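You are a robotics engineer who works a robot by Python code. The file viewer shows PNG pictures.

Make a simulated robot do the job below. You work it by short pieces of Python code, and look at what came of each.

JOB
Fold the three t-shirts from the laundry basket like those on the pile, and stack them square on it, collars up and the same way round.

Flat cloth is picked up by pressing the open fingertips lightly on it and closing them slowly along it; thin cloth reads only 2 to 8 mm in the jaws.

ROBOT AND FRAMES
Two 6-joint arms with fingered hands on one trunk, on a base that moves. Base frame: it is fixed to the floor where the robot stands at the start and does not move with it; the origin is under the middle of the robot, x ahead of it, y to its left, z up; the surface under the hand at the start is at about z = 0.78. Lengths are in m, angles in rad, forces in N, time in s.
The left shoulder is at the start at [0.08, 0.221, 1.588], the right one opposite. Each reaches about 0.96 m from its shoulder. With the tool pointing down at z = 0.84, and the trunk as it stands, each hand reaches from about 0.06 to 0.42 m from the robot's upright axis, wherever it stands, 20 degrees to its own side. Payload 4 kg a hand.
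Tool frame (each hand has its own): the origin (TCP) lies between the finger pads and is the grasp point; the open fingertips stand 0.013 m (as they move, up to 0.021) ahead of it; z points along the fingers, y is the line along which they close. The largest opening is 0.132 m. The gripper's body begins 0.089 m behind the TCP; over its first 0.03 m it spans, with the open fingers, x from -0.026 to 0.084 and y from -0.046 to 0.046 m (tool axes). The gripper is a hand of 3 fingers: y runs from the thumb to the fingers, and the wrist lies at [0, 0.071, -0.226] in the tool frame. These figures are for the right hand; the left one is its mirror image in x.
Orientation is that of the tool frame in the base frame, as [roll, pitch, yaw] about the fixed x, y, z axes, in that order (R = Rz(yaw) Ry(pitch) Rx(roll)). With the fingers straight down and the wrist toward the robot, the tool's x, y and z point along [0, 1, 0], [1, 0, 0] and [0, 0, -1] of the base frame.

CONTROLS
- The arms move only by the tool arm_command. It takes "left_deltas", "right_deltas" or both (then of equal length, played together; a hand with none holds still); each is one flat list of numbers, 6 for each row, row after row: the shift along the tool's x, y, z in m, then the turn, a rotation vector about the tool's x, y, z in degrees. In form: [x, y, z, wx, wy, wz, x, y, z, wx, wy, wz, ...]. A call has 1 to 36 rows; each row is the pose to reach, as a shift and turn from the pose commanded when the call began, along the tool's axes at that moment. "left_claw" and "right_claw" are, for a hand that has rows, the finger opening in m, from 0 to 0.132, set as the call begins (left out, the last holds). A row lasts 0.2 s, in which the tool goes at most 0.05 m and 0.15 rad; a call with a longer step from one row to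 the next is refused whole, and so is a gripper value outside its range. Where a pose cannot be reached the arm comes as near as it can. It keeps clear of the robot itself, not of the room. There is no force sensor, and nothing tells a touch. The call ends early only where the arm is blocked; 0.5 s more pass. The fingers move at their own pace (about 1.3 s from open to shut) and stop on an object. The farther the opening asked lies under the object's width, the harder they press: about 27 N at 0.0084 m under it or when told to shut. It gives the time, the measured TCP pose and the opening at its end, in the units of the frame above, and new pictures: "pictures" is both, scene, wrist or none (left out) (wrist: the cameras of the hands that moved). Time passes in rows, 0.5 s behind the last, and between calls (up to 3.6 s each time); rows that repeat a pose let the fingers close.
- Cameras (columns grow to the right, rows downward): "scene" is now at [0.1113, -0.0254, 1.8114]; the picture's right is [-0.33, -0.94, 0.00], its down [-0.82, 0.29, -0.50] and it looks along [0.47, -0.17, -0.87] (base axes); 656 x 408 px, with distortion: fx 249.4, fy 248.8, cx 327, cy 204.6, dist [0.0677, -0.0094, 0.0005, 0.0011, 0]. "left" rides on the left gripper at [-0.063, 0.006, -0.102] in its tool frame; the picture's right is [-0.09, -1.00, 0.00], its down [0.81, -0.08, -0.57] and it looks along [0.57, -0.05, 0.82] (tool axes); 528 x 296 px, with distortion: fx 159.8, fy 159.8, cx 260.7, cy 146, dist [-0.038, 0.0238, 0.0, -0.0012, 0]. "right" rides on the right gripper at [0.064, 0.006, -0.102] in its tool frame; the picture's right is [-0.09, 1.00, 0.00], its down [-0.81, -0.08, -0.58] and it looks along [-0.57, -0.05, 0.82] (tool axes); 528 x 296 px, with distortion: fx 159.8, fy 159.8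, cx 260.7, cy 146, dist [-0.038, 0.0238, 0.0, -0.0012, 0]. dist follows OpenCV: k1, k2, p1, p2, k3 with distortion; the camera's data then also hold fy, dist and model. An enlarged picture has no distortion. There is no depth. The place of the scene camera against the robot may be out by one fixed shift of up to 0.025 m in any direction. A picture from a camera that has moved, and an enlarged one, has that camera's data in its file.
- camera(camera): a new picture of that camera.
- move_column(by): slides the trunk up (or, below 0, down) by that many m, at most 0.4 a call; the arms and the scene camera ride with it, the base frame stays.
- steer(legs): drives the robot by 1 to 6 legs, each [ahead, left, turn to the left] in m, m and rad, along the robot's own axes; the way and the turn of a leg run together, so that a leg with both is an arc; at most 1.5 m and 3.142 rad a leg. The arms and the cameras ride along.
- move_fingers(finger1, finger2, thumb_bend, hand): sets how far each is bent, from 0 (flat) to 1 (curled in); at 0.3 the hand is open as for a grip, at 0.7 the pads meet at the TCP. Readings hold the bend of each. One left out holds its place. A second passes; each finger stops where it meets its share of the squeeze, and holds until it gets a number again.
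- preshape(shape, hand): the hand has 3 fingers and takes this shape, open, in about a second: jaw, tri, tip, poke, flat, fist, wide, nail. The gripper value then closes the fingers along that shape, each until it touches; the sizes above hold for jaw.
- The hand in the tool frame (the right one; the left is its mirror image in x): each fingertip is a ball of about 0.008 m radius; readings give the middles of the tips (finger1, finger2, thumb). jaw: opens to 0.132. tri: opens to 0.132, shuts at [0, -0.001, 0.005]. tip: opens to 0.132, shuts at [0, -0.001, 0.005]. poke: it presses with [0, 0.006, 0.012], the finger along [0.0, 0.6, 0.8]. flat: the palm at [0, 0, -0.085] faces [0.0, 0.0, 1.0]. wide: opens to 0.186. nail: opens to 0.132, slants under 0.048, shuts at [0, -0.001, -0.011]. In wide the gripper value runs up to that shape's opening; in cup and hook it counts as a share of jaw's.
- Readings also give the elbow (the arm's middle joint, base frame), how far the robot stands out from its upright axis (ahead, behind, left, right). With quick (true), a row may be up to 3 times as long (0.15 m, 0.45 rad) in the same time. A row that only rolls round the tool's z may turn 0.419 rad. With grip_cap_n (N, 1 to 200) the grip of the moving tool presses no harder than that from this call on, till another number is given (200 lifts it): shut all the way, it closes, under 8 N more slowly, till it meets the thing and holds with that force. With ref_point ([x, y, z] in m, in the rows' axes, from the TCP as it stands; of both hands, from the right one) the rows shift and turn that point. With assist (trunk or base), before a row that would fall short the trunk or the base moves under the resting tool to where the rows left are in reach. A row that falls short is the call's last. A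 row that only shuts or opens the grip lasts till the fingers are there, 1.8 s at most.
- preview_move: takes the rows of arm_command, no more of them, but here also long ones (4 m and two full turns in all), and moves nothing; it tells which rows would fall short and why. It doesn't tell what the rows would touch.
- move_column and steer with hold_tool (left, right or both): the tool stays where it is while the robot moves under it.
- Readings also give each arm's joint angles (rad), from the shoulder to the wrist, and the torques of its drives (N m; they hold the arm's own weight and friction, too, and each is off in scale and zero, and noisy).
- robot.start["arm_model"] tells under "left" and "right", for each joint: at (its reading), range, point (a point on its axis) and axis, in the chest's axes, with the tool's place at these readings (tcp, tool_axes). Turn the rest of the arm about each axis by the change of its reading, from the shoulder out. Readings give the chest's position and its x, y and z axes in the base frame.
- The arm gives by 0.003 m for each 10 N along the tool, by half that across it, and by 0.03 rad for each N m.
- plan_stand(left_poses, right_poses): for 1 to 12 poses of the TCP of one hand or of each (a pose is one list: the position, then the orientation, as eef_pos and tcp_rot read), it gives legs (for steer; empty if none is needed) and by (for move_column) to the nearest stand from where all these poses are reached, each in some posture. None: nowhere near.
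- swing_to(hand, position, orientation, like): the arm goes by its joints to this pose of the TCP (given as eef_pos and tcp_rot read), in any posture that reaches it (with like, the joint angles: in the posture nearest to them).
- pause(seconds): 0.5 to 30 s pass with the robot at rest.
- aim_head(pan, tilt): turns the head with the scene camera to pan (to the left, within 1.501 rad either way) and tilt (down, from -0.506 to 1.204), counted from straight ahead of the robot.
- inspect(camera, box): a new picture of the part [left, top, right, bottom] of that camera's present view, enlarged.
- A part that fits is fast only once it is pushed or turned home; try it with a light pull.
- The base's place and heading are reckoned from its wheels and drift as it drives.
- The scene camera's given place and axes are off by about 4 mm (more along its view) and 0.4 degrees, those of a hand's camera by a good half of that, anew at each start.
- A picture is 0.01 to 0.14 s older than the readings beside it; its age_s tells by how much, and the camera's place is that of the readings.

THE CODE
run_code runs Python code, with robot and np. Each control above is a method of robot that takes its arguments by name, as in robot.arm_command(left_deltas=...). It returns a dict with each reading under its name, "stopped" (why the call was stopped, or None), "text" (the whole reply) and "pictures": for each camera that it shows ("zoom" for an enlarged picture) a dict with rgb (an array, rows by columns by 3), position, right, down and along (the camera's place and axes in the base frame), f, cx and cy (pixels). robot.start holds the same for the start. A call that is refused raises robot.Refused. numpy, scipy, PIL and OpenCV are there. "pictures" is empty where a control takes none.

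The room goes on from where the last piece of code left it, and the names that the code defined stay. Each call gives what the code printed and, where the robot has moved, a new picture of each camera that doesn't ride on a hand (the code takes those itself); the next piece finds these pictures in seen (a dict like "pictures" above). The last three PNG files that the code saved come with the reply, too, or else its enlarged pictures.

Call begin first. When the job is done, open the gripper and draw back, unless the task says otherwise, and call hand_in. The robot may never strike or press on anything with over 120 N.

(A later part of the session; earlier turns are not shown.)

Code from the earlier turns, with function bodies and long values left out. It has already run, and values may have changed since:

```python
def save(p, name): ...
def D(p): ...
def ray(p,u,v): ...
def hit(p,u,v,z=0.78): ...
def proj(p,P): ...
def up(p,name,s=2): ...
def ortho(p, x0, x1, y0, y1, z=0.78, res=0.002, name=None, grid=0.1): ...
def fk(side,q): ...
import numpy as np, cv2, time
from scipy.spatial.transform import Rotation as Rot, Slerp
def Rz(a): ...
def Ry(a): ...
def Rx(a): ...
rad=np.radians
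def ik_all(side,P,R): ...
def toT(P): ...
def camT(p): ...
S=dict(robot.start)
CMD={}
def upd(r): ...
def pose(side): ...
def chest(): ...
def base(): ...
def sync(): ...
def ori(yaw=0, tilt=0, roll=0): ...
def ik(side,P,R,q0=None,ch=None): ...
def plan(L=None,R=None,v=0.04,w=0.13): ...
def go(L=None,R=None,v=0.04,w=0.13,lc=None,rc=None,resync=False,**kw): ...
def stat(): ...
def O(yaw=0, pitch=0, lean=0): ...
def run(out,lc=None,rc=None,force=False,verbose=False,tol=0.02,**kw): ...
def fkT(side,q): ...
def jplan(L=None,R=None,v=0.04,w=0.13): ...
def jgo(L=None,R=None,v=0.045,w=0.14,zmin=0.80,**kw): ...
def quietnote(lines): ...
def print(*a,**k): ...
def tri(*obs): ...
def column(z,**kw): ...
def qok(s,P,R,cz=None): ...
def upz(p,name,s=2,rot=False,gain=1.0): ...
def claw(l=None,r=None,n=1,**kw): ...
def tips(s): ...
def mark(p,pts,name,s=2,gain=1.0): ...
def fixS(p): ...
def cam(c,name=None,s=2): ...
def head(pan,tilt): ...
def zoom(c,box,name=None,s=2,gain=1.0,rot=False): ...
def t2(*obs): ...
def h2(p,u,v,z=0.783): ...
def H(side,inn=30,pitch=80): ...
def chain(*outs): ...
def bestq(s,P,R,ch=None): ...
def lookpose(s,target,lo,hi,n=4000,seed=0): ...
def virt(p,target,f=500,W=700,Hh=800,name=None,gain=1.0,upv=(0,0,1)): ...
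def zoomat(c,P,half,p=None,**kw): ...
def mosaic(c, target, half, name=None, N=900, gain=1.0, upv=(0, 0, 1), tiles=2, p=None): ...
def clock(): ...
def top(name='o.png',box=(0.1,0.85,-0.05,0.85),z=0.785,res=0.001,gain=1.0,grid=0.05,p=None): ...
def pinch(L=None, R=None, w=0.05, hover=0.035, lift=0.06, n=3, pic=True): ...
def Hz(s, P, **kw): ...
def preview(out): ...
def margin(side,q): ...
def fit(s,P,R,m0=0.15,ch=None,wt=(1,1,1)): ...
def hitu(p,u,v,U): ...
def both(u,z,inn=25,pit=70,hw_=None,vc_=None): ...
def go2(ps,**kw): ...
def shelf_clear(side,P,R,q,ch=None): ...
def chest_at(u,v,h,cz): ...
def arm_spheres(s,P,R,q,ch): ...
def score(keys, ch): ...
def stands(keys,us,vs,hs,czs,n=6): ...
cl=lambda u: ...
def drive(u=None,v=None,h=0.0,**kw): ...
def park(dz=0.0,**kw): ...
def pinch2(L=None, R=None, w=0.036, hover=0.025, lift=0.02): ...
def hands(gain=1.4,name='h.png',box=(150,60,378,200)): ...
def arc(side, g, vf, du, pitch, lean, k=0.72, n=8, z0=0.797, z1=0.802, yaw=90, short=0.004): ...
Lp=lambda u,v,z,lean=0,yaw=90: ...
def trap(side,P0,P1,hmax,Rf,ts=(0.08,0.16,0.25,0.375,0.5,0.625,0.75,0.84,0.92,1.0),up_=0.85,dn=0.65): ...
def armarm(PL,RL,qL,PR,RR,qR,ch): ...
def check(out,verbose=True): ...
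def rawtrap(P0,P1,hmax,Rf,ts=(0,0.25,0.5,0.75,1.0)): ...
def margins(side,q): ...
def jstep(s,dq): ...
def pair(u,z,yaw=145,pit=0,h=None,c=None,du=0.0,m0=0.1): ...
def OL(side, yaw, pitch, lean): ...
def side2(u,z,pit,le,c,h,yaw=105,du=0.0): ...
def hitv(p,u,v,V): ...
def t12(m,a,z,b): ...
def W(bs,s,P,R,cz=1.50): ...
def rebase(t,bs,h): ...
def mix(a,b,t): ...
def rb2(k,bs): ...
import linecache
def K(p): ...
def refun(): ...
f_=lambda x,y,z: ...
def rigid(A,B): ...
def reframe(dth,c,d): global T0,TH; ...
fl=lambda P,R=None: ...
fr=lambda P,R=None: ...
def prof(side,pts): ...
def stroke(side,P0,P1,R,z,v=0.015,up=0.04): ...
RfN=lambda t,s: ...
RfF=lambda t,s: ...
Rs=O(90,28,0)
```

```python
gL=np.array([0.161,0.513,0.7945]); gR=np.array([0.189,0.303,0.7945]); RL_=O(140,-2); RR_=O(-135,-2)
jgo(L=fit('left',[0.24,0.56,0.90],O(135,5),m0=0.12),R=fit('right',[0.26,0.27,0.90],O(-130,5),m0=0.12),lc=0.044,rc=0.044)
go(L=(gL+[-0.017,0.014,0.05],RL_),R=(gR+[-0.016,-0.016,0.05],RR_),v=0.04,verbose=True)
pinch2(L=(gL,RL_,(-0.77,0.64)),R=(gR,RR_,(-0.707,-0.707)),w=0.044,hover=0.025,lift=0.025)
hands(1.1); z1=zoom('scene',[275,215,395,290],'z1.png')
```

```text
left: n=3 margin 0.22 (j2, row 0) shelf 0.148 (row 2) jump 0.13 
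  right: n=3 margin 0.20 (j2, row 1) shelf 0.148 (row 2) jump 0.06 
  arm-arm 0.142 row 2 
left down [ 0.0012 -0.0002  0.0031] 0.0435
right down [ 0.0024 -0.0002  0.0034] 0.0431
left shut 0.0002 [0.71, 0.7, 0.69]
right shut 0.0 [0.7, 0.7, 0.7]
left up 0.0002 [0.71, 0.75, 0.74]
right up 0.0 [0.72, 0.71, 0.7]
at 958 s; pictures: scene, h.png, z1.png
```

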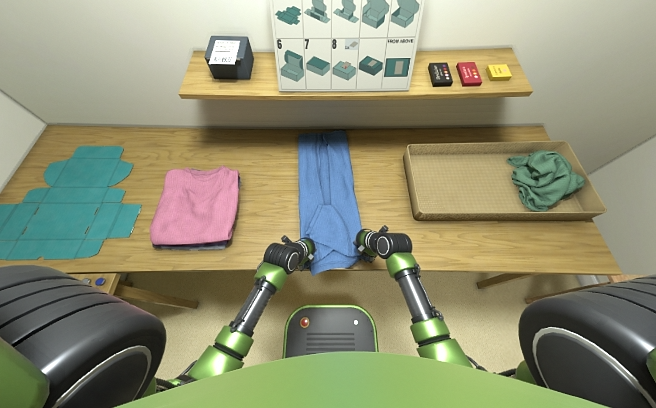

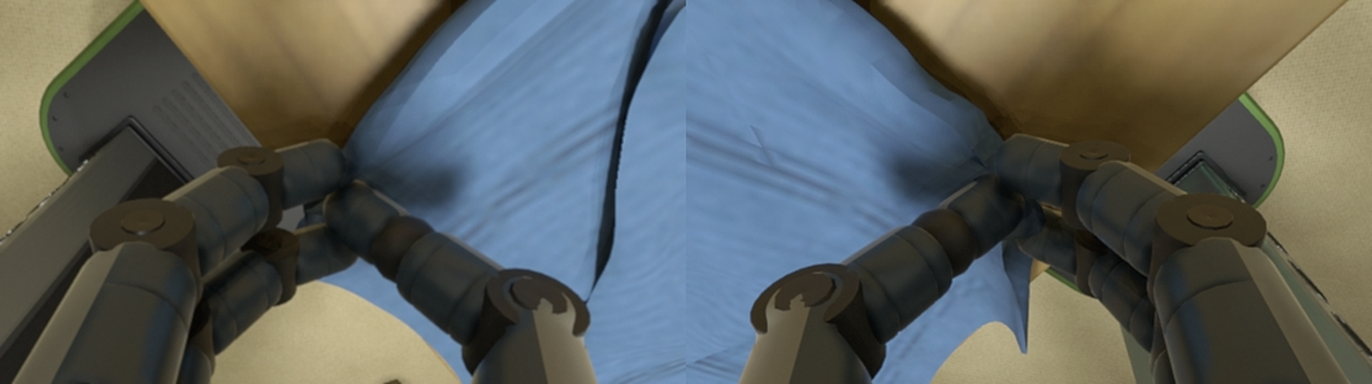

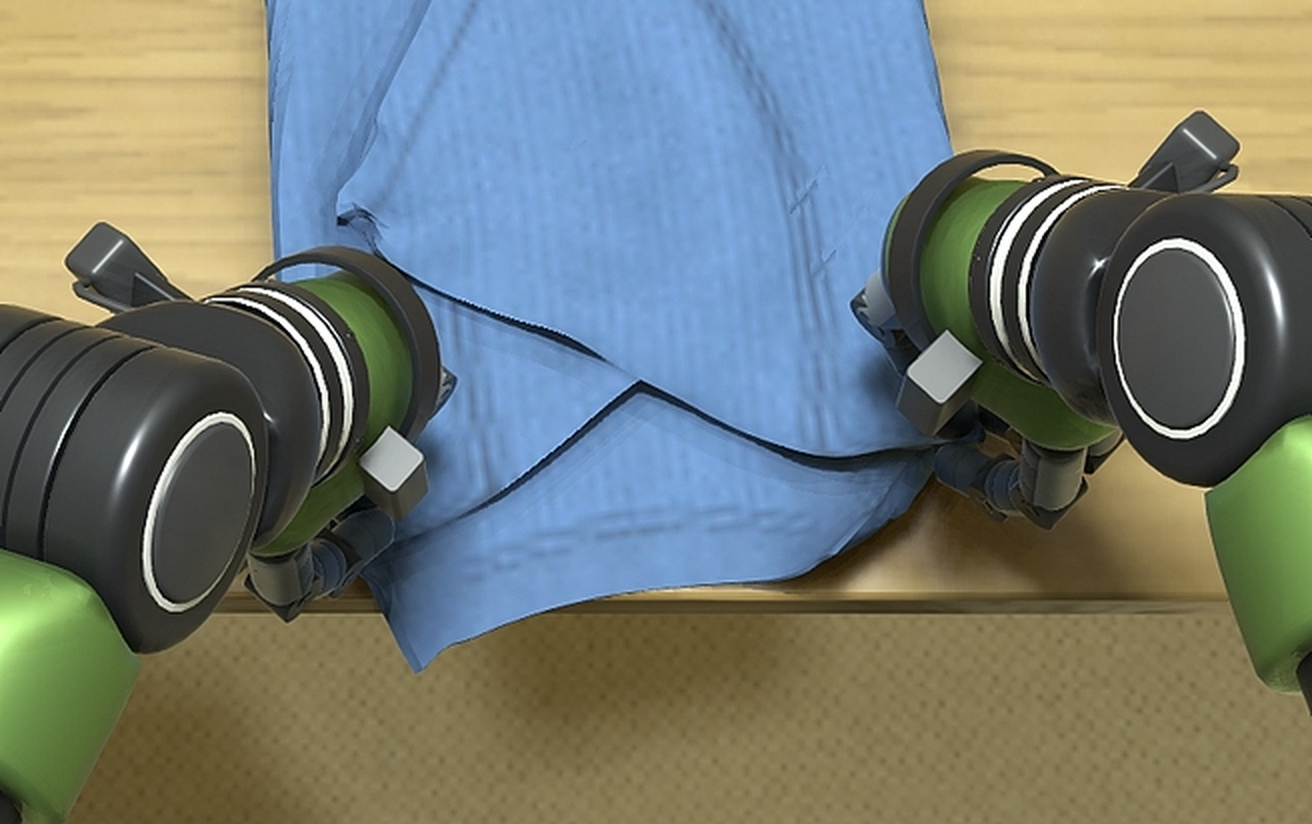

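```python
go(L=([0.163,0.530,0.825],O(143)),R=([0.178,0.305,0.825],O(-141)),v=0.008)
b=base(); drive(b[0]-0.06,b[1]+0.035,b[2]); drive(b[0]-0.2,b[1]+0.04,b[2]); stat()
zt=top(gain=1.1,box=(-0.1,0.75,0.2,0.72),res=0.0009)
```

```text
left [-0.0376  0.5719  0.824 ] err [0. 0. 0.] ang 0.0 w 0.0002 q [-0.36 -0.44  0.    1.84  0.28 -0.74  2.7 ]
right [-0.0194  0.3483  0.8266] err [0. 0. 0.] ang 0.0 w 0.0 q [-0.28 -0.42  0.    1.84  0.36 -0.8   2.57]
base [-0.364  0.462  0.012] chest z 1.4995 t 965.7
at 966 s; pictures: scene, o.png
```

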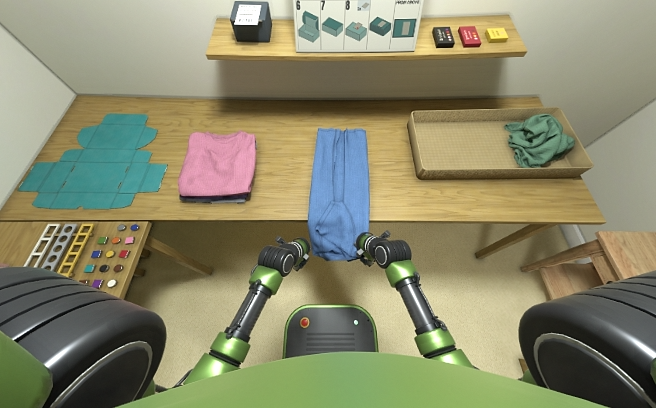

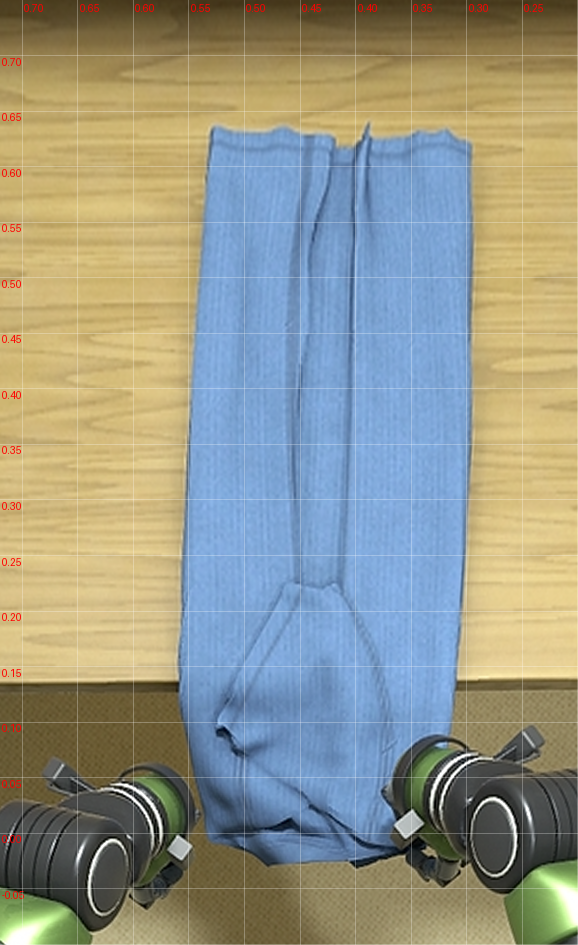

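```python
hands(1.2); z1=zoom('scene',[275,200,395,290],'z1.png',gain=1.3)
```

```text
at 966 s; pictures: h.png, z1.png
```

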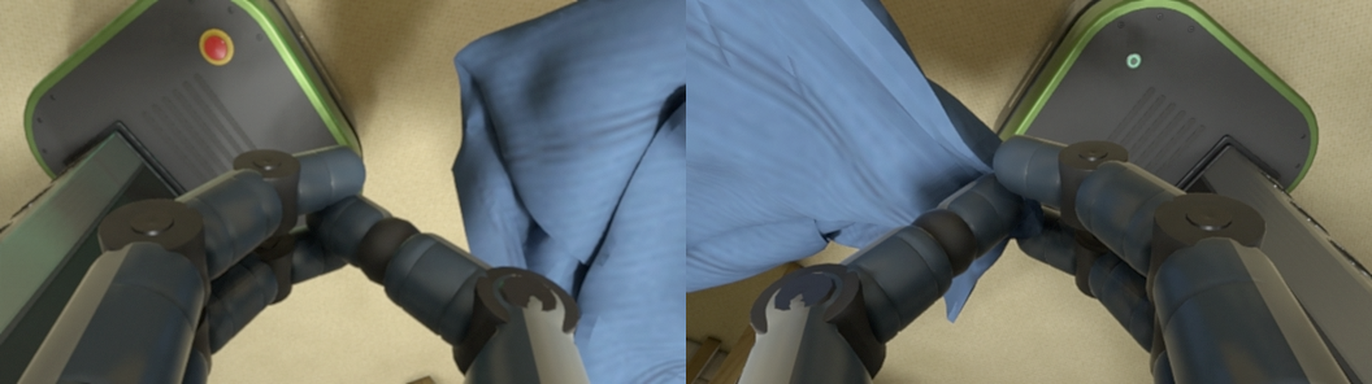

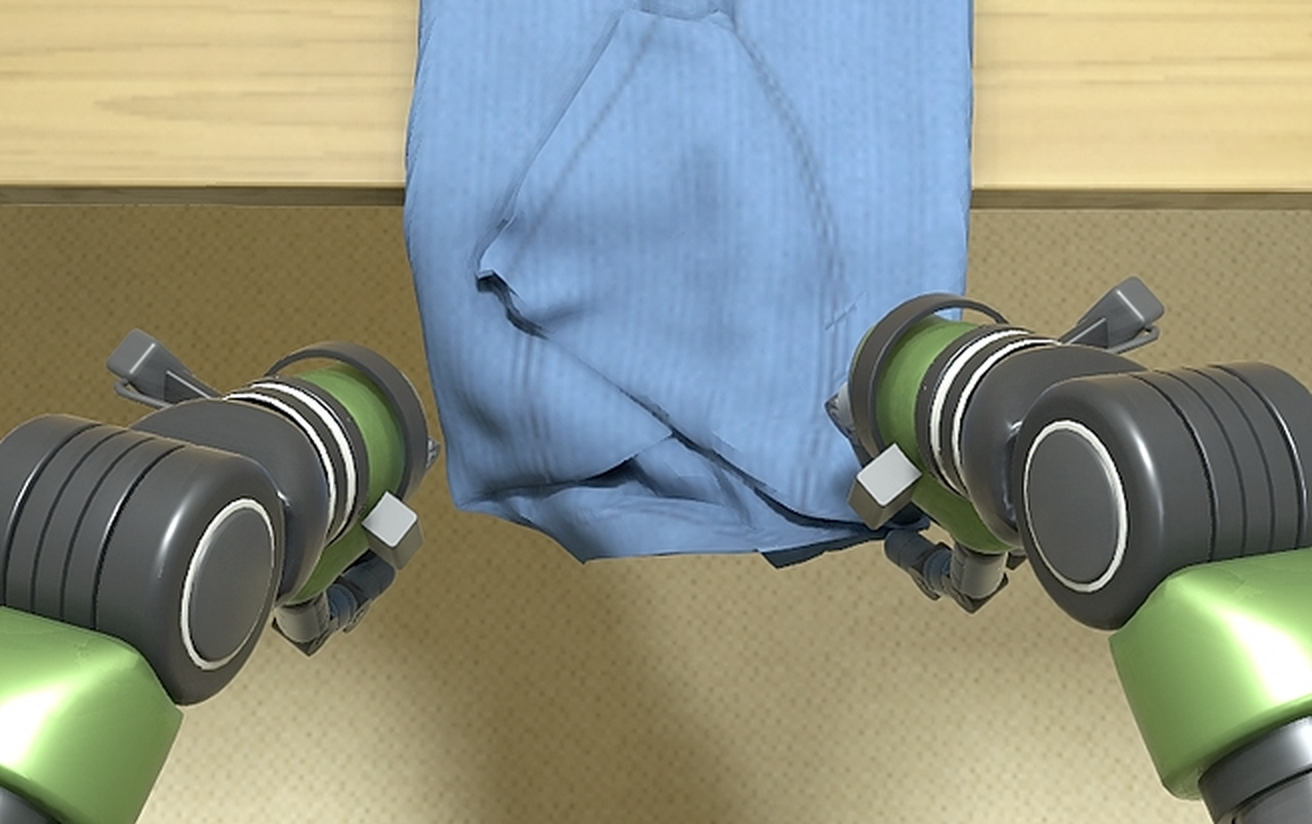

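```python
P,R=CMD['left']
go(L=fit('left',P+[0.0,0.06,0.0],O(130,0,-15),m0=0.1),lc=0.10,v=0.02); claw(l=0.10,n=3)
pl=cam('left','l.png'); z1=zoom('scene',[285,215,365,275],'z1.png',gain=1.3)
```

```text
at 968 s; pictures: scene, l.png, z1.png
```

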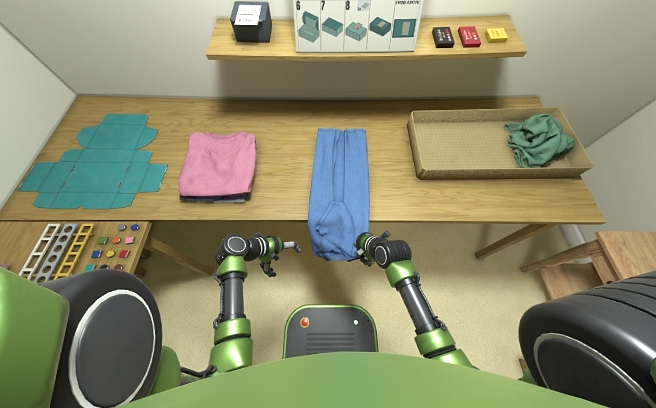

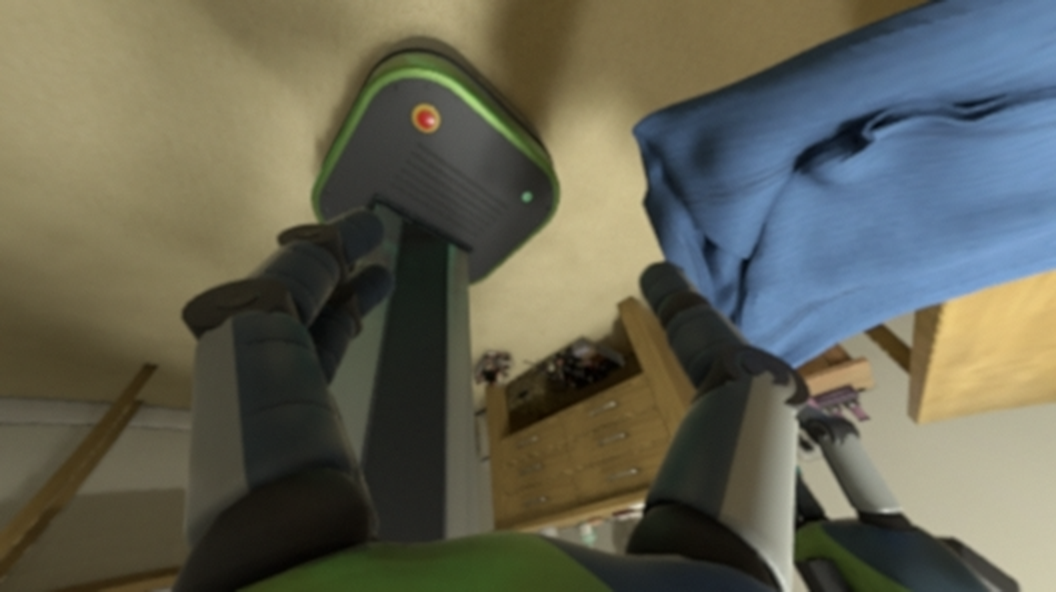

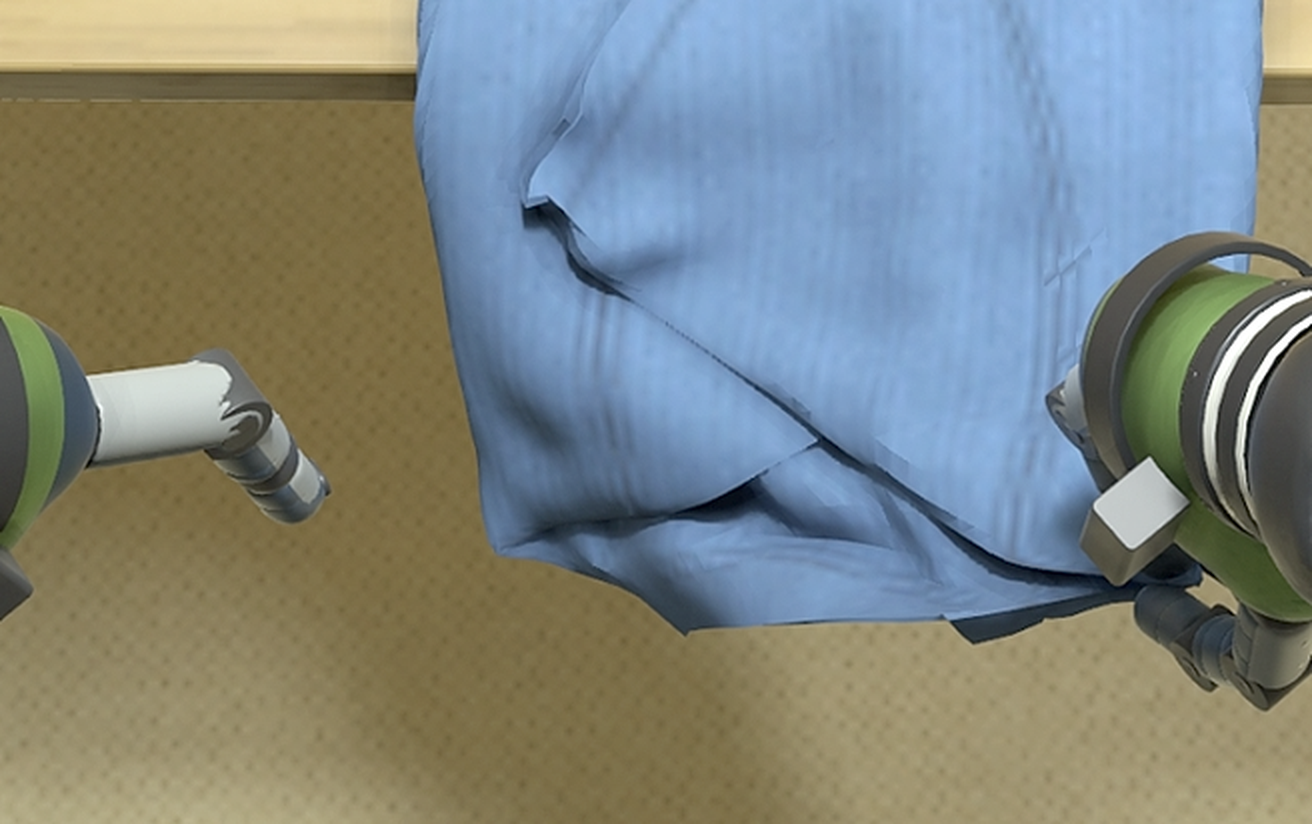

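```python
C0=t2((pl,635,130),(z1,499,553)); C1=t2((pl,644,203),(z1,688,633)); C2=t2((pl,866,130),(z1,527,212)); C3=t2((pl,748,255),(z1,818,441))
print(C0,C1,C2,C3,sep='\n')
```

```text
(array([0.026 , 0.5366, 0.6624]), [0.0002, 0.0002])
(array([-0.0022,  0.4776,  0.6731]), [0.0012, 0.0012])
(array([0.0961, 0.5254, 0.7758]), [0.0, 0.0])
(array([0.0352, 0.44  , 0.7512]), [0.0005, 0.0005])
at 968 s; pictures: none, as the robot has not moved
```

```python
nn=np.array([-0.68,0.43,0.59]); nn/=np.linalg.norm(nn); dg=np.array([0.35,-0.55,0.76]); dg/=np.linalg.norm(dg)
G=C0[0]+0.024*dg; print(G)
RS=Rot.random(5000,random_state=5).as_matrix()
for cz in (1.5,1.35,1.2):
    ch=chest_at(*base(),cz); res=[]
    print('cz',cz,'right',bestq('right',*CMD['right'],ch)[1])
    for R in RS:
        if R[:,2]@dg<0.2 or abs(R[:,1]@nn)<0.7: continue
        q,m=bestq('left',G,R,ch)
        if q is None or m<0.08: continue
        q2,m2=bestq('left',G-0.06*R[:,2],R,ch)
        if q2 is None or m2<0.05: continue
        res.append((0.6*R[:,2]@dg+abs(R[:,1]@nn),R,q,m))
    res.sort(key=lambda t:-t[0])
    for sg in (-1,1):
        for r_ in [x for x in res if x[1][:,1]@nn*sg>0][:3]: print(sg,round(r_[0],2),'z',r_[1][:,2].round(2),'y',r_[1][:,1].round(2),r_[2].round(2),round(r_[3],2))
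```

```text
[0.0343891  0.52341713 0.68061633]
cz 1.5 right 0.25638363875995424
cz 1.35 right 0.25667091192334096
1 1.35 z [ 0.78 -0.5   0.38] y [-0.28  0.26  0.92] [-0.22 -0.14  0.    0.68  2.57 -0.78 -2.78] 0.22
1 1.34 z [ 0.8  -0.47  0.37] y [-0.23  0.33  0.91] [-0.24 -0.15  0.    0.68  2.57 -0.79 -2.68] 0.29
1 1.29 z [ 0.52 -0.81  0.25] y [-0.25  0.14  0.96] [ 0.17 -0.13  0.    0.84  1.62 -0.93 -2.48] 0.39
cz 1.2 right -0.0489865368879725
-1 1.15 z [ 0.77 -0.62  0.16] y [ 0.22  0.03 -0.97] [-0.11 -0.29  0.    1.13  2.68 -1.7   0.29] 0.18
1 1.58 z [ 0.37 -0.64  0.67] y [-0.69  0.3   0.66] [ 0.02 -0.23  0.    1.09  2.21 -1.07 -2.82] 0.18
1 1.57 z [ 0.21 -0.75  0.62] y [-0.69  0.34  0.64] [ 0.14 -0.16  0.    1.07  1.94 -1.22 -2.77] 0.23
1 1.56 z [ 0.53 -0.55  0.65] y [-0.61  0.29  0.74] [-0.1  -0.32  0.    1.2   2.37 -0.88 -2.75] 0.22
at 968 s; pictures: none, as the robot has not moved
```

```python
side_=np.array([0.69,0.12,0.71]); perp=np.cross(nn,side_); perp/=np.linalg.norm(perp); perp*=-np.sign(perp[1]); print(perp)
for cz in (1.40,1.33,1.27):
    ch=chest_at(*base(),cz); res=[]
    print('cz',cz,'right',round(bestq('right',*CMD['right'],ch)[1],2))
    for R in Rot.random(9000,random_state=6).as_matrix():
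        if R[:,2]@perp<0.55 or (R[:,1]@nn)<0.7: continue
        q,m=bestq('left',G,R,ch)
        if q is None or m<0.08: continue
        q2,m2=bestq('left',G-0.06*R[:,2],R,ch)
        if q2 is None or m2<0.05: continue
        res.append((0.4*R[:,2]@dg+abs(R[:,1]@nn),R,q,m))
    res.sort(key=lambda t:-t[0])
    for sg in (-1,1):
        for r_ in [x for x in res if x[2][6]*sg>0][:3]: print(sg,round(r_[0],2),'z',r_[1][:,2].round(2),'y',r_[1][:,1].round(2),r_[2].round(2),round(r_[3],2))
```

```text
[-0.23567861 -0.89437269  0.38020136]
cz 1.4 right 0.26
-1 1.06 z [ 0.56 -0.81  0.16] y [-0.27  0.    0.96] [ 0.13 -0.02  0.    0.56  1.82 -0.81 -2.77] 0.23
-1 1.05 z [ 0.66 -0.73  0.18] y [-0.25  0.01  0.97] [ 0.04 -0.06  0.    0.59  2.03 -0.74 -2.8 ] 0.2
-1 1.05 z [ 0.38 -0.92  0.06] y [-0.43 -0.11  0.9 ] [ 0.19 -0.02  0.    0.66  1.6  -0.82 -2.89] 0.11
1 1.04 z [-0.06 -0.99 -0.15] y [-0.85 -0.02  0.53] [ 0.21  0.12  0.    0.6   1.5  -0.98  2.75] 0.25
1 1.0 z [-0.06 -0.99 -0.15] y [-0.94  0.    0.34] [ 0.22  0.17  0.    0.46  1.69 -1.06  2.41] 0.42
1 1.0 z [ 0.07 -0.99 -0.15] y [-0.83 -0.14  0.53] [ 0.2   0.01  0.    0.75  1.58 -0.88  2.81] 0.19
cz 1.33 right 0.23
-1 1.19 z [ 0.6  -0.73  0.33] y [-0.4   0.09  0.91] [ 0.06 -0.2   0.    0.9   1.99 -0.82 -2.72] 0.29
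-1 1.19 z [ 0.55 -0.74  0.38] y [-0.23  0.3   0.93] [ 0.15 -0.1   0.    0.76  1.76 -1.03 -2.46] 0.42
-1 1.18 z [ 0.21 -0.95  0.22] y [-0.43  0.11  0.9 ] [ 0.25 -0.04  0.    0.86  1.41 -1.11 -2.67] 0.33
1 1.13 z [-0.12 -0.99  0.05] y [-0.9   0.13  0.42] [ 0.24  0.08  0.    0.74  1.58 -1.21  2.79] 0.22
1 1.09 z [ 0.4  -0.87  0.28] y [-0.84 -0.23  0.48] [ 0.11 -0.08  0.    0.69  2.33 -1.02  2.59] 0.42
1 1.06 z [-0.14 -0.98 -0.12] y [-0.91  0.09  0.4 ] [ 0.22 -0.02  0.    1.01  1.42 -1.13  2.9 ] 0.11
cz 1.27 right 0.09
-1 1.33 z [ 0.5  -0.67  0.54] y [-0.47  0.32  0.83] [ 0.07 -0.18  0.    0.91  2.03 -1.04 -2.65] 0.33
-1 1.29 z [ 0.33 -0.82  0.46] y [-0.41  0.32  0.85] [ 0.21 -0.12  0.    0.95  1.65 -1.19 -2.53] 0.4
-1 1.29 z [ 0.29 -0.87  0.4 ] y [-0.53  0.21  0.83] [ 0.22 -0.15  0.    1.03  1.63 -1.14 -2.65] 0.36
1 1.26 z [ 0.45 -0.72  0.53] y [-0.8  -0.05  0.6 ] [-0.01 -0.16  0.    0.84  2.48 -1.02  2.89] 0.11
1 1.14 z [ 0.05 -0.97  0.22] y [-0.94  0.03  0.34] [ 0.24 -0.1   0.    1.01  1.81 -1.18  2.87] 0.14
1 1.14 z [ 0.38 -0.85  0.36] y [-0.86 -0.18  0.48] [ 0.1  -0.23  0.    1.04  2.26 -0.94  2.81] 0.19
at 968 s; pictures: none, as the robot has not moved
```

```python
zt_=np.array([0.1,-0.98,0.12]); zt_/=np.linalg.norm(zt_); yt=np.array([-0.88,0,0.47]); yt-=(yt@zt_)*zt_; yt/=np.linalg.norm(yt); Rg=np.c_[np.cross(yt,zt_),yt,zt_]
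P,R=CMD['left']; go(L=fit('left',[0.0,0.68,0.83],O(135,5,-35),m0=0.12),v=0.04)
column(1.33,hold_tool='right'); stat()
print(bestq('left',G,Rg),bestq('left',G-0.08*zt_,Rg))
o=jplan((G-0.09*zt_,Rg),None,0.04,0.13); print(check(o)); print(np.array([p for p,_ in o['left']])[::2].round(3))
```

```text
left [0.0018 0.6804 0.6628] err [0. 0. 0.] ang 0.0 w 0.0997 q [ 0.63 -0.21  0.    1.47  1.23 -1.52  1.64]
right [-0.018   0.3478  0.8283] err [0. 0. 0.] ang 0.0 w 0.0 q [-0.28 -0.42  0.    2.34  0.26 -1.27  2.75]
base [-0.364  0.462  0.012] chest z 1.3309 t 972.3
(array([ 0.2357008 , -0.01594069,  0.        ,  0.7980083 ,  1.75738485, -1.08666463,  2.82666823]), np.float64(0.1753017705532045)) (array([ 0.52936107,  0.10661188,  0.        ,  0.59440595,  1.56498151, -1.29119042,  2.75986546]), np.float64(0.24210454252325864))
  left: n=14 margin 0.26 (j6, row 13) shelf 0.688 (row 0) jump 0.08 
  arm-arm 0.287 row 0 
True
[[ 0.001  0.672  0.657]
 [-0.002  0.657  0.649]
 [-0.003  0.643  0.647]
 [-0.001  0.631  0.648]
 [ 0.003  0.622  0.652]
 [ 0.011  0.615  0.659]
 [ 0.021  0.612  0.666]]
at 972 s; pictures: scene
```

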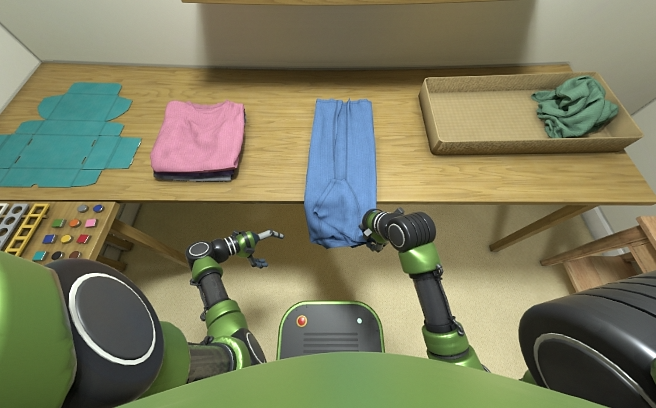

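```python
run(o,lc=0.08)
pl=cam('left'); mark(pl,[C0[0],G],'l.png',gain=1.6)
z1=zoomat('scene',[0.02,0.54,0.70],0.12); mark(z1,[C0[0],G],'z1.png',gain=1.3)
```

```text
at 976 s; pictures: scene, l.png, z1.png
```

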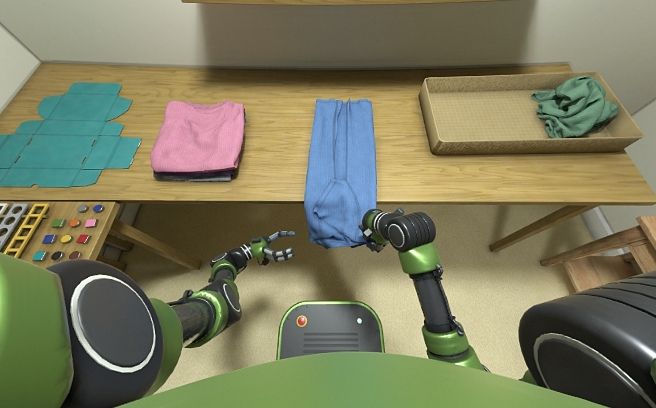

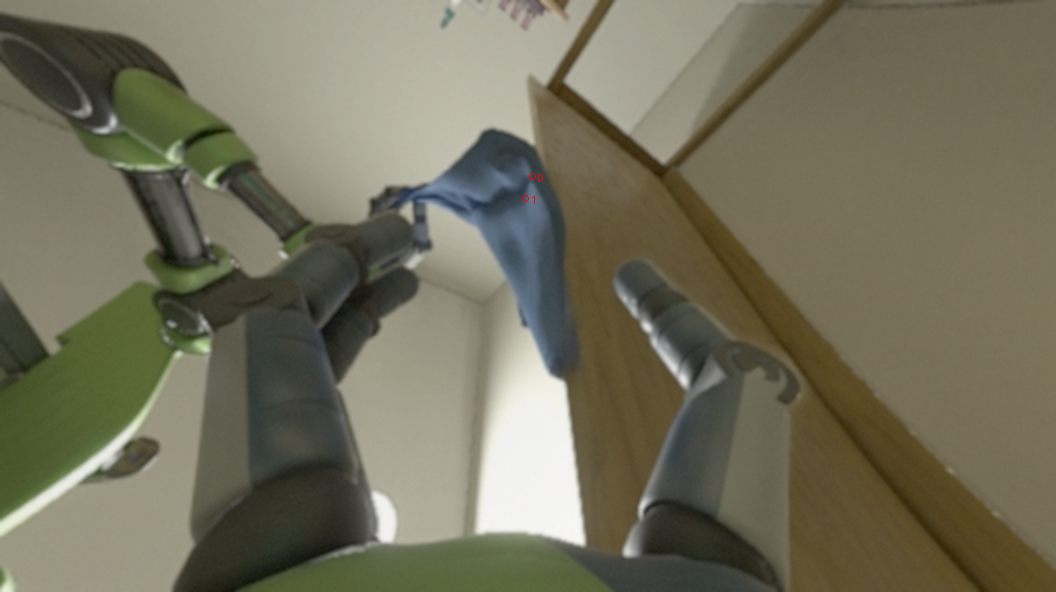

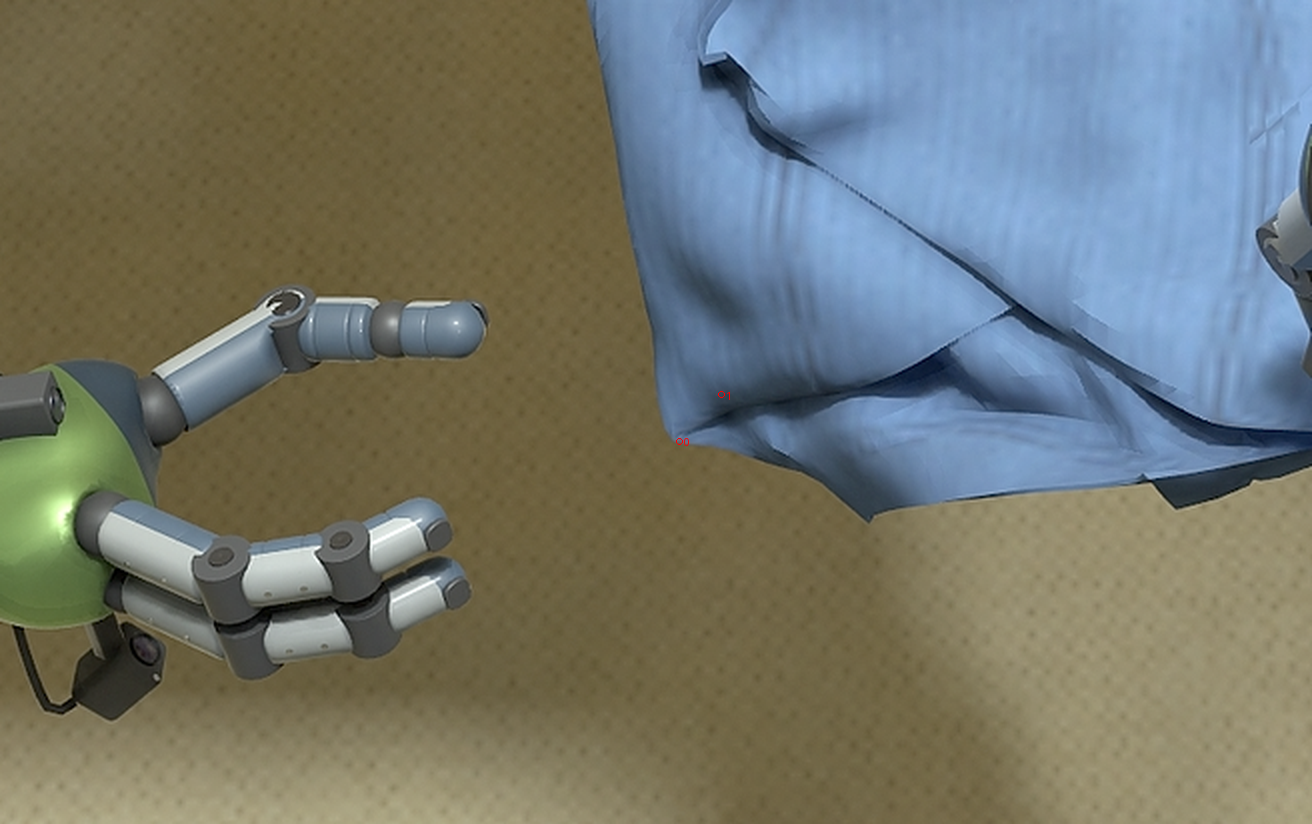

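```python
G=np.array([0.037,0.517,0.684])
go(L=[(G,Rg)],v=0.018)
zl=zoom('left',[170,40,350,190],'zr.png',gain=1.8)
claw(l=0.0,n=6); print(S['left_width'],S['left_bend'])
zl=zoom('left',[170,40,350,190],'zr2.png',gain=1.8)
z1=zoomat('scene',[0.02,0.50,0.72],0.14,name='z1.png',gain=1.3)
```

```text
0.0 [0.69, 0.69, 0.7]
at 982 s; pictures: scene, zr.png, zr2.png, z1.png
```

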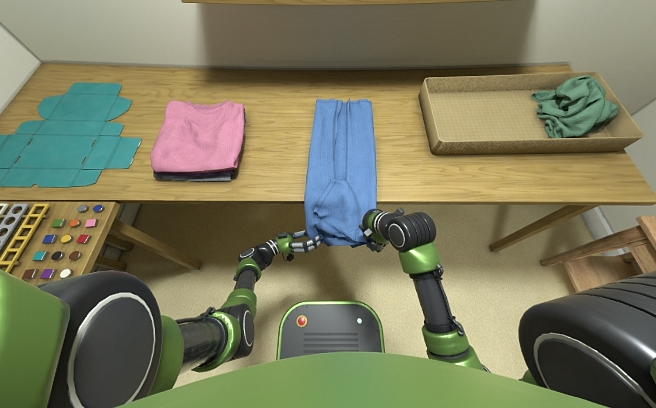

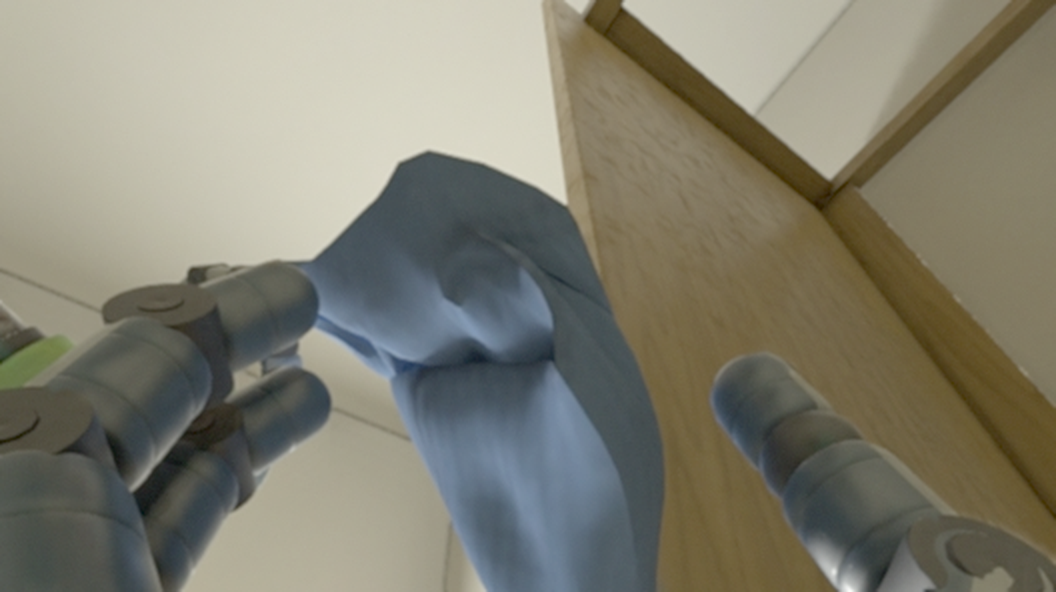

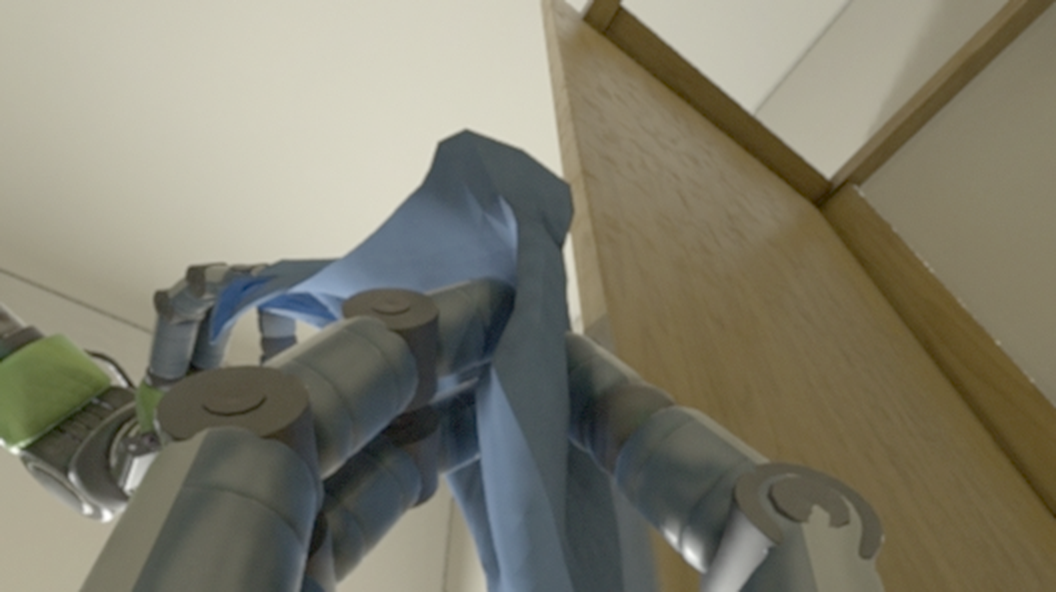

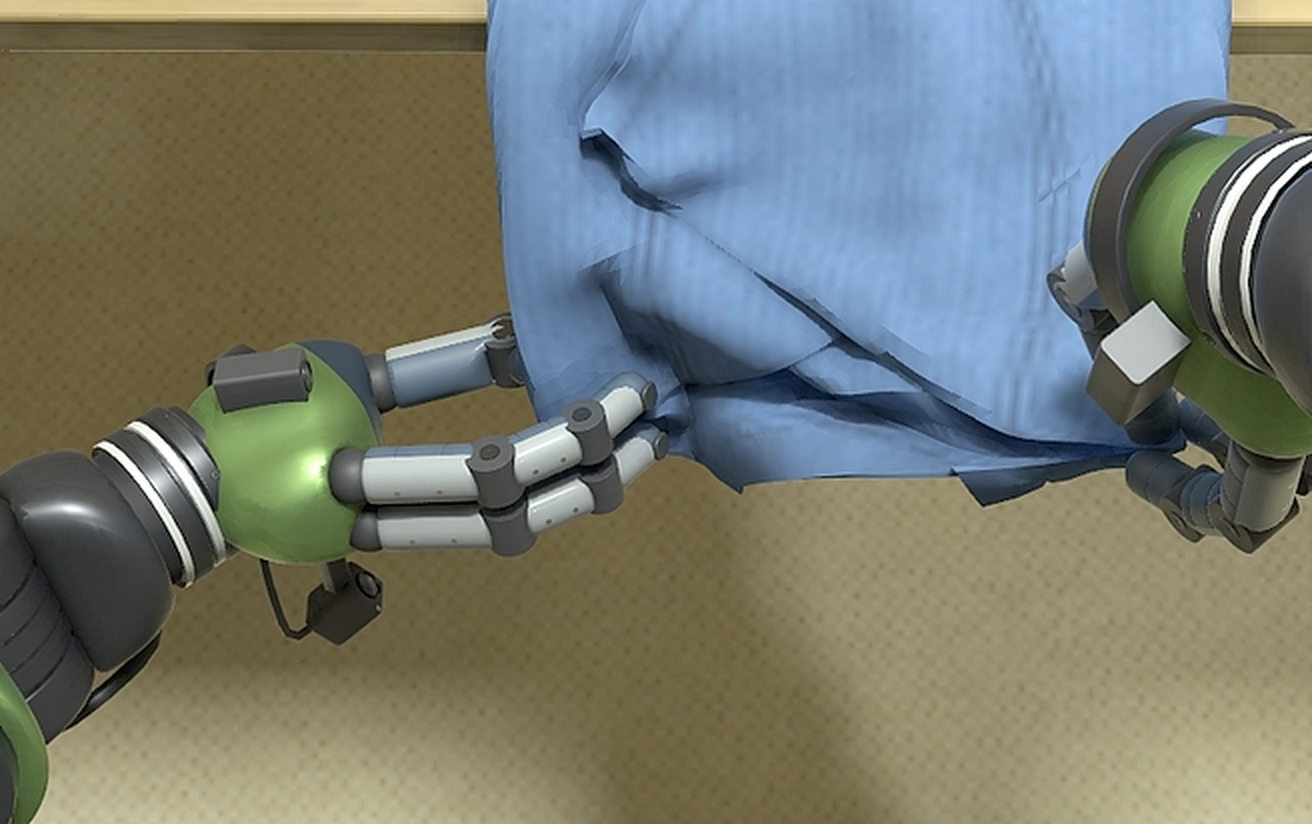

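```python
print([l for l in S['text'].split('\n') if 'column' in l.lower() or 'trunk' in l.lower()])
cands=[]
for a in (0,20,40,60):           # from the side (0) toward the diagonal
    for tilt in (0,-20,-35):      # fingers tipped downward out of the cloth's plane
        for roll in (0,25):
            z_=np.cos(rad(a))*perp+np.sin(rad(a))*side_; z_/=np.linalg.norm(z_); y_=-nn-(-nn@z_)*z_; y_/=np.linalg.norm(y_); R=np.c_[np.cross(y_,z_),y_,z_]
            R=R@Rx(rad(tilt))@Rz(rad(roll)); cands.append((a,tilt,roll,R))
PR_,RR_=CMD['right']; out=[]
for bu,bv,bh in ((-0.364,0.462,0),(-0.46,0.50,0),(-0.44,0.62,-20),(-0.40,0.72,-35)):
  for cz in (1.27,1.17,1.07):
    ch=chest_at(bu,bv,rad(bh),cz); mr=bestq('right',PR_,RR_,ch)[1]; best=None
    if mr<0.05: print(bu,bv,bh,cz,'right',round(mr,2)); continue
    for a,tilt,roll,R in cands:
        q,m=bestq('left',G,R,ch); 
        if q is None or m<0.05: continue
        m2=bestq('left',G-0.07*R[:,2],R,ch)[1]
        if m2<0.03: continue
        sc=-(R[:,1]@nn)
        if best is None or sc>best[0]: best=(round(sc,2),a,tilt,roll,R[:,2].round(2),R[:,1].round(2),q.round(2),round(m,2))
    print(bu,bv,bh,cz,round(mr,2),best)
```

```text
[]
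-0.364 0.462 0 1.27 0.09 None
-0.364 0.462 0 1.17 right -0.09
-0.364 0.462 0 1.07 right -0.31
-0.46 0.5 0 1.27 0.31 None
-0.46 0.5 0 1.17 0.13 (np.float64(0.74), 60, -35, 25, array([ 0.79, -0.53,  0.32]), array([ 0.49,  0.21, -0.85]), array([-0.24,  0.  ,  0.  ,  0.88,  2.66, -1.76, -0.14]), np.float64(0.2))
-0.46 0.5 0 1.07 right -0.18
-0.44 0.62 -20 1.27 0.36 None
-0.44 0.62 -20 1.17 0.1 (np.float64(0.82), 20, -35, 0, array([ 0.4 , -0.9 ,  0.15]), array([ 0.55,  0.11, -0.83]), array([ 0.1 , -0.09,  0.  ,  1.14,  2.28, -1.77,  0.26]), np.float64(0.23))
-0.44 0.62 -20 1.07 right -0.14
-0.4 0.72 -35 1.27 0.28 (np.float64(0.74), 20, -35, 25, array([ 0.4 , -0.9 ,  0.15]), array([ 0.81,  0.27, -0.52]), array([ 0.12,  0.02,  0.  ,  0.69,  2.07, -1.77, -0.53]), np.float64(0.23))
-0.4 0.72 -35 1.17 0.06 (np.float64(0.82), 0, -35, 0, array([ 0.2 , -0.98, -0.03]), array([ 0.69,  0.16, -0.7 ]), array([ 0.21, -0.2 ,  0.  ,  1.41,  2.01, -1.67,  0.31]), np.float64(0.29))
-0.4 0.72 -35 1.07 right -0.13
at 982 s; pictures: none, as the robot has not moved
```

```python
claw(l=0.08,n=4)
go(L=(G-0.11*zt_,Rg),v=0.03)
zt2=np.array([0.25,-0.94,0.22]); zt2/=np.linalg.norm(zt2); yt=np.array([-0.50,0.08,0.86]); yt-=(yt@zt2)*zt2; yt/=np.linalg.norm(yt); Rg2=np.c_[np.cross(yt,zt2),yt,zt2]
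print(bestq('left',G,Rg2),bestq('left',G-0.09*zt2,Rg2))
o=jplan((G-0.10*zt2,Rg2),None,0.04,0.14); print(check(o)); print(np.array([p for p,_ in o['left']])[::3].round(3))
```

```text
(array([ 0.20238065, -0.05772266,  0.        ,  0.88283654,  1.50492571, -1.03238759, -2.73558646]), np.float64(0.26638353929464564)) (array([ 0.55282698,  0.05644447,  0.        ,  0.65374495,  1.3199552 , -1.25485431, -2.90042338]), np.float64(0.10154661733835546))
  left: n=42 margin 0.08 (j6, row 41) shelf 0.673 (row 31) jump 0.13 
  arm-arm 0.291 row 41 
True
[[0.02  0.623 0.658]
 [0.008 0.625 0.619]
 [0.006 0.637 0.582]
 [0.015 0.656 0.552]
 [0.033 0.679 0.533]
 [0.058 0.702 0.528]
 [0.083 0.72  0.536]
 [0.105 0.729 0.557]
 [0.12  0.728 0.586]
 [0.125 0.716 0.618]
 [0.117 0.696 0.647]
 [0.098 0.671 0.668]
 [0.07  0.645 0.677]
 [0.036 0.622 0.672]]
at 985 s; pictures: scene
```

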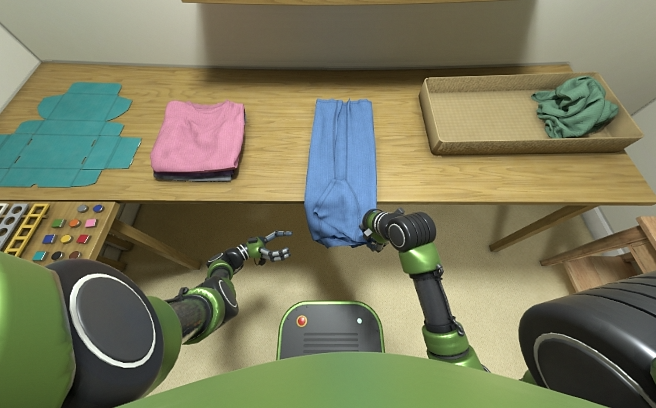

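```python
off=np.array([-0.07,0.0,0.0])
go(L=(G-0.11*zt_+off,Rg),v=0.04)
o=jplan((G-0.10*zt2+off,Rg2),None,0.045,0.145); print(check(o)); Pp=np.array([p for p,_ in o['left']]); print(Pp.max(0).round(3),Pp.min(0).round(3))
assert Pp[:,0].max()<0.075
run(o)
go(L=(G-0.09*zt2,Rg2),v=0.04)
pl=cam('left'); mark(pl,[C0[0],G],'l.png',gain=1.6)
z1=zoomat('scene',[0.02,0.54,0.70],0.12); mark(z1,[C0[0],G],'z1.png',gain=1.3)
```

```text
left: n=42 margin 0.06 (j6, row 41) shelf 0.729 (row 31) jump 0.14 
  arm-arm 0.293 row 40 
True
[0.055 0.73  0.676] [-0.064  0.611  0.527]
at 996 s; pictures: scene, l.png, z1.png
```

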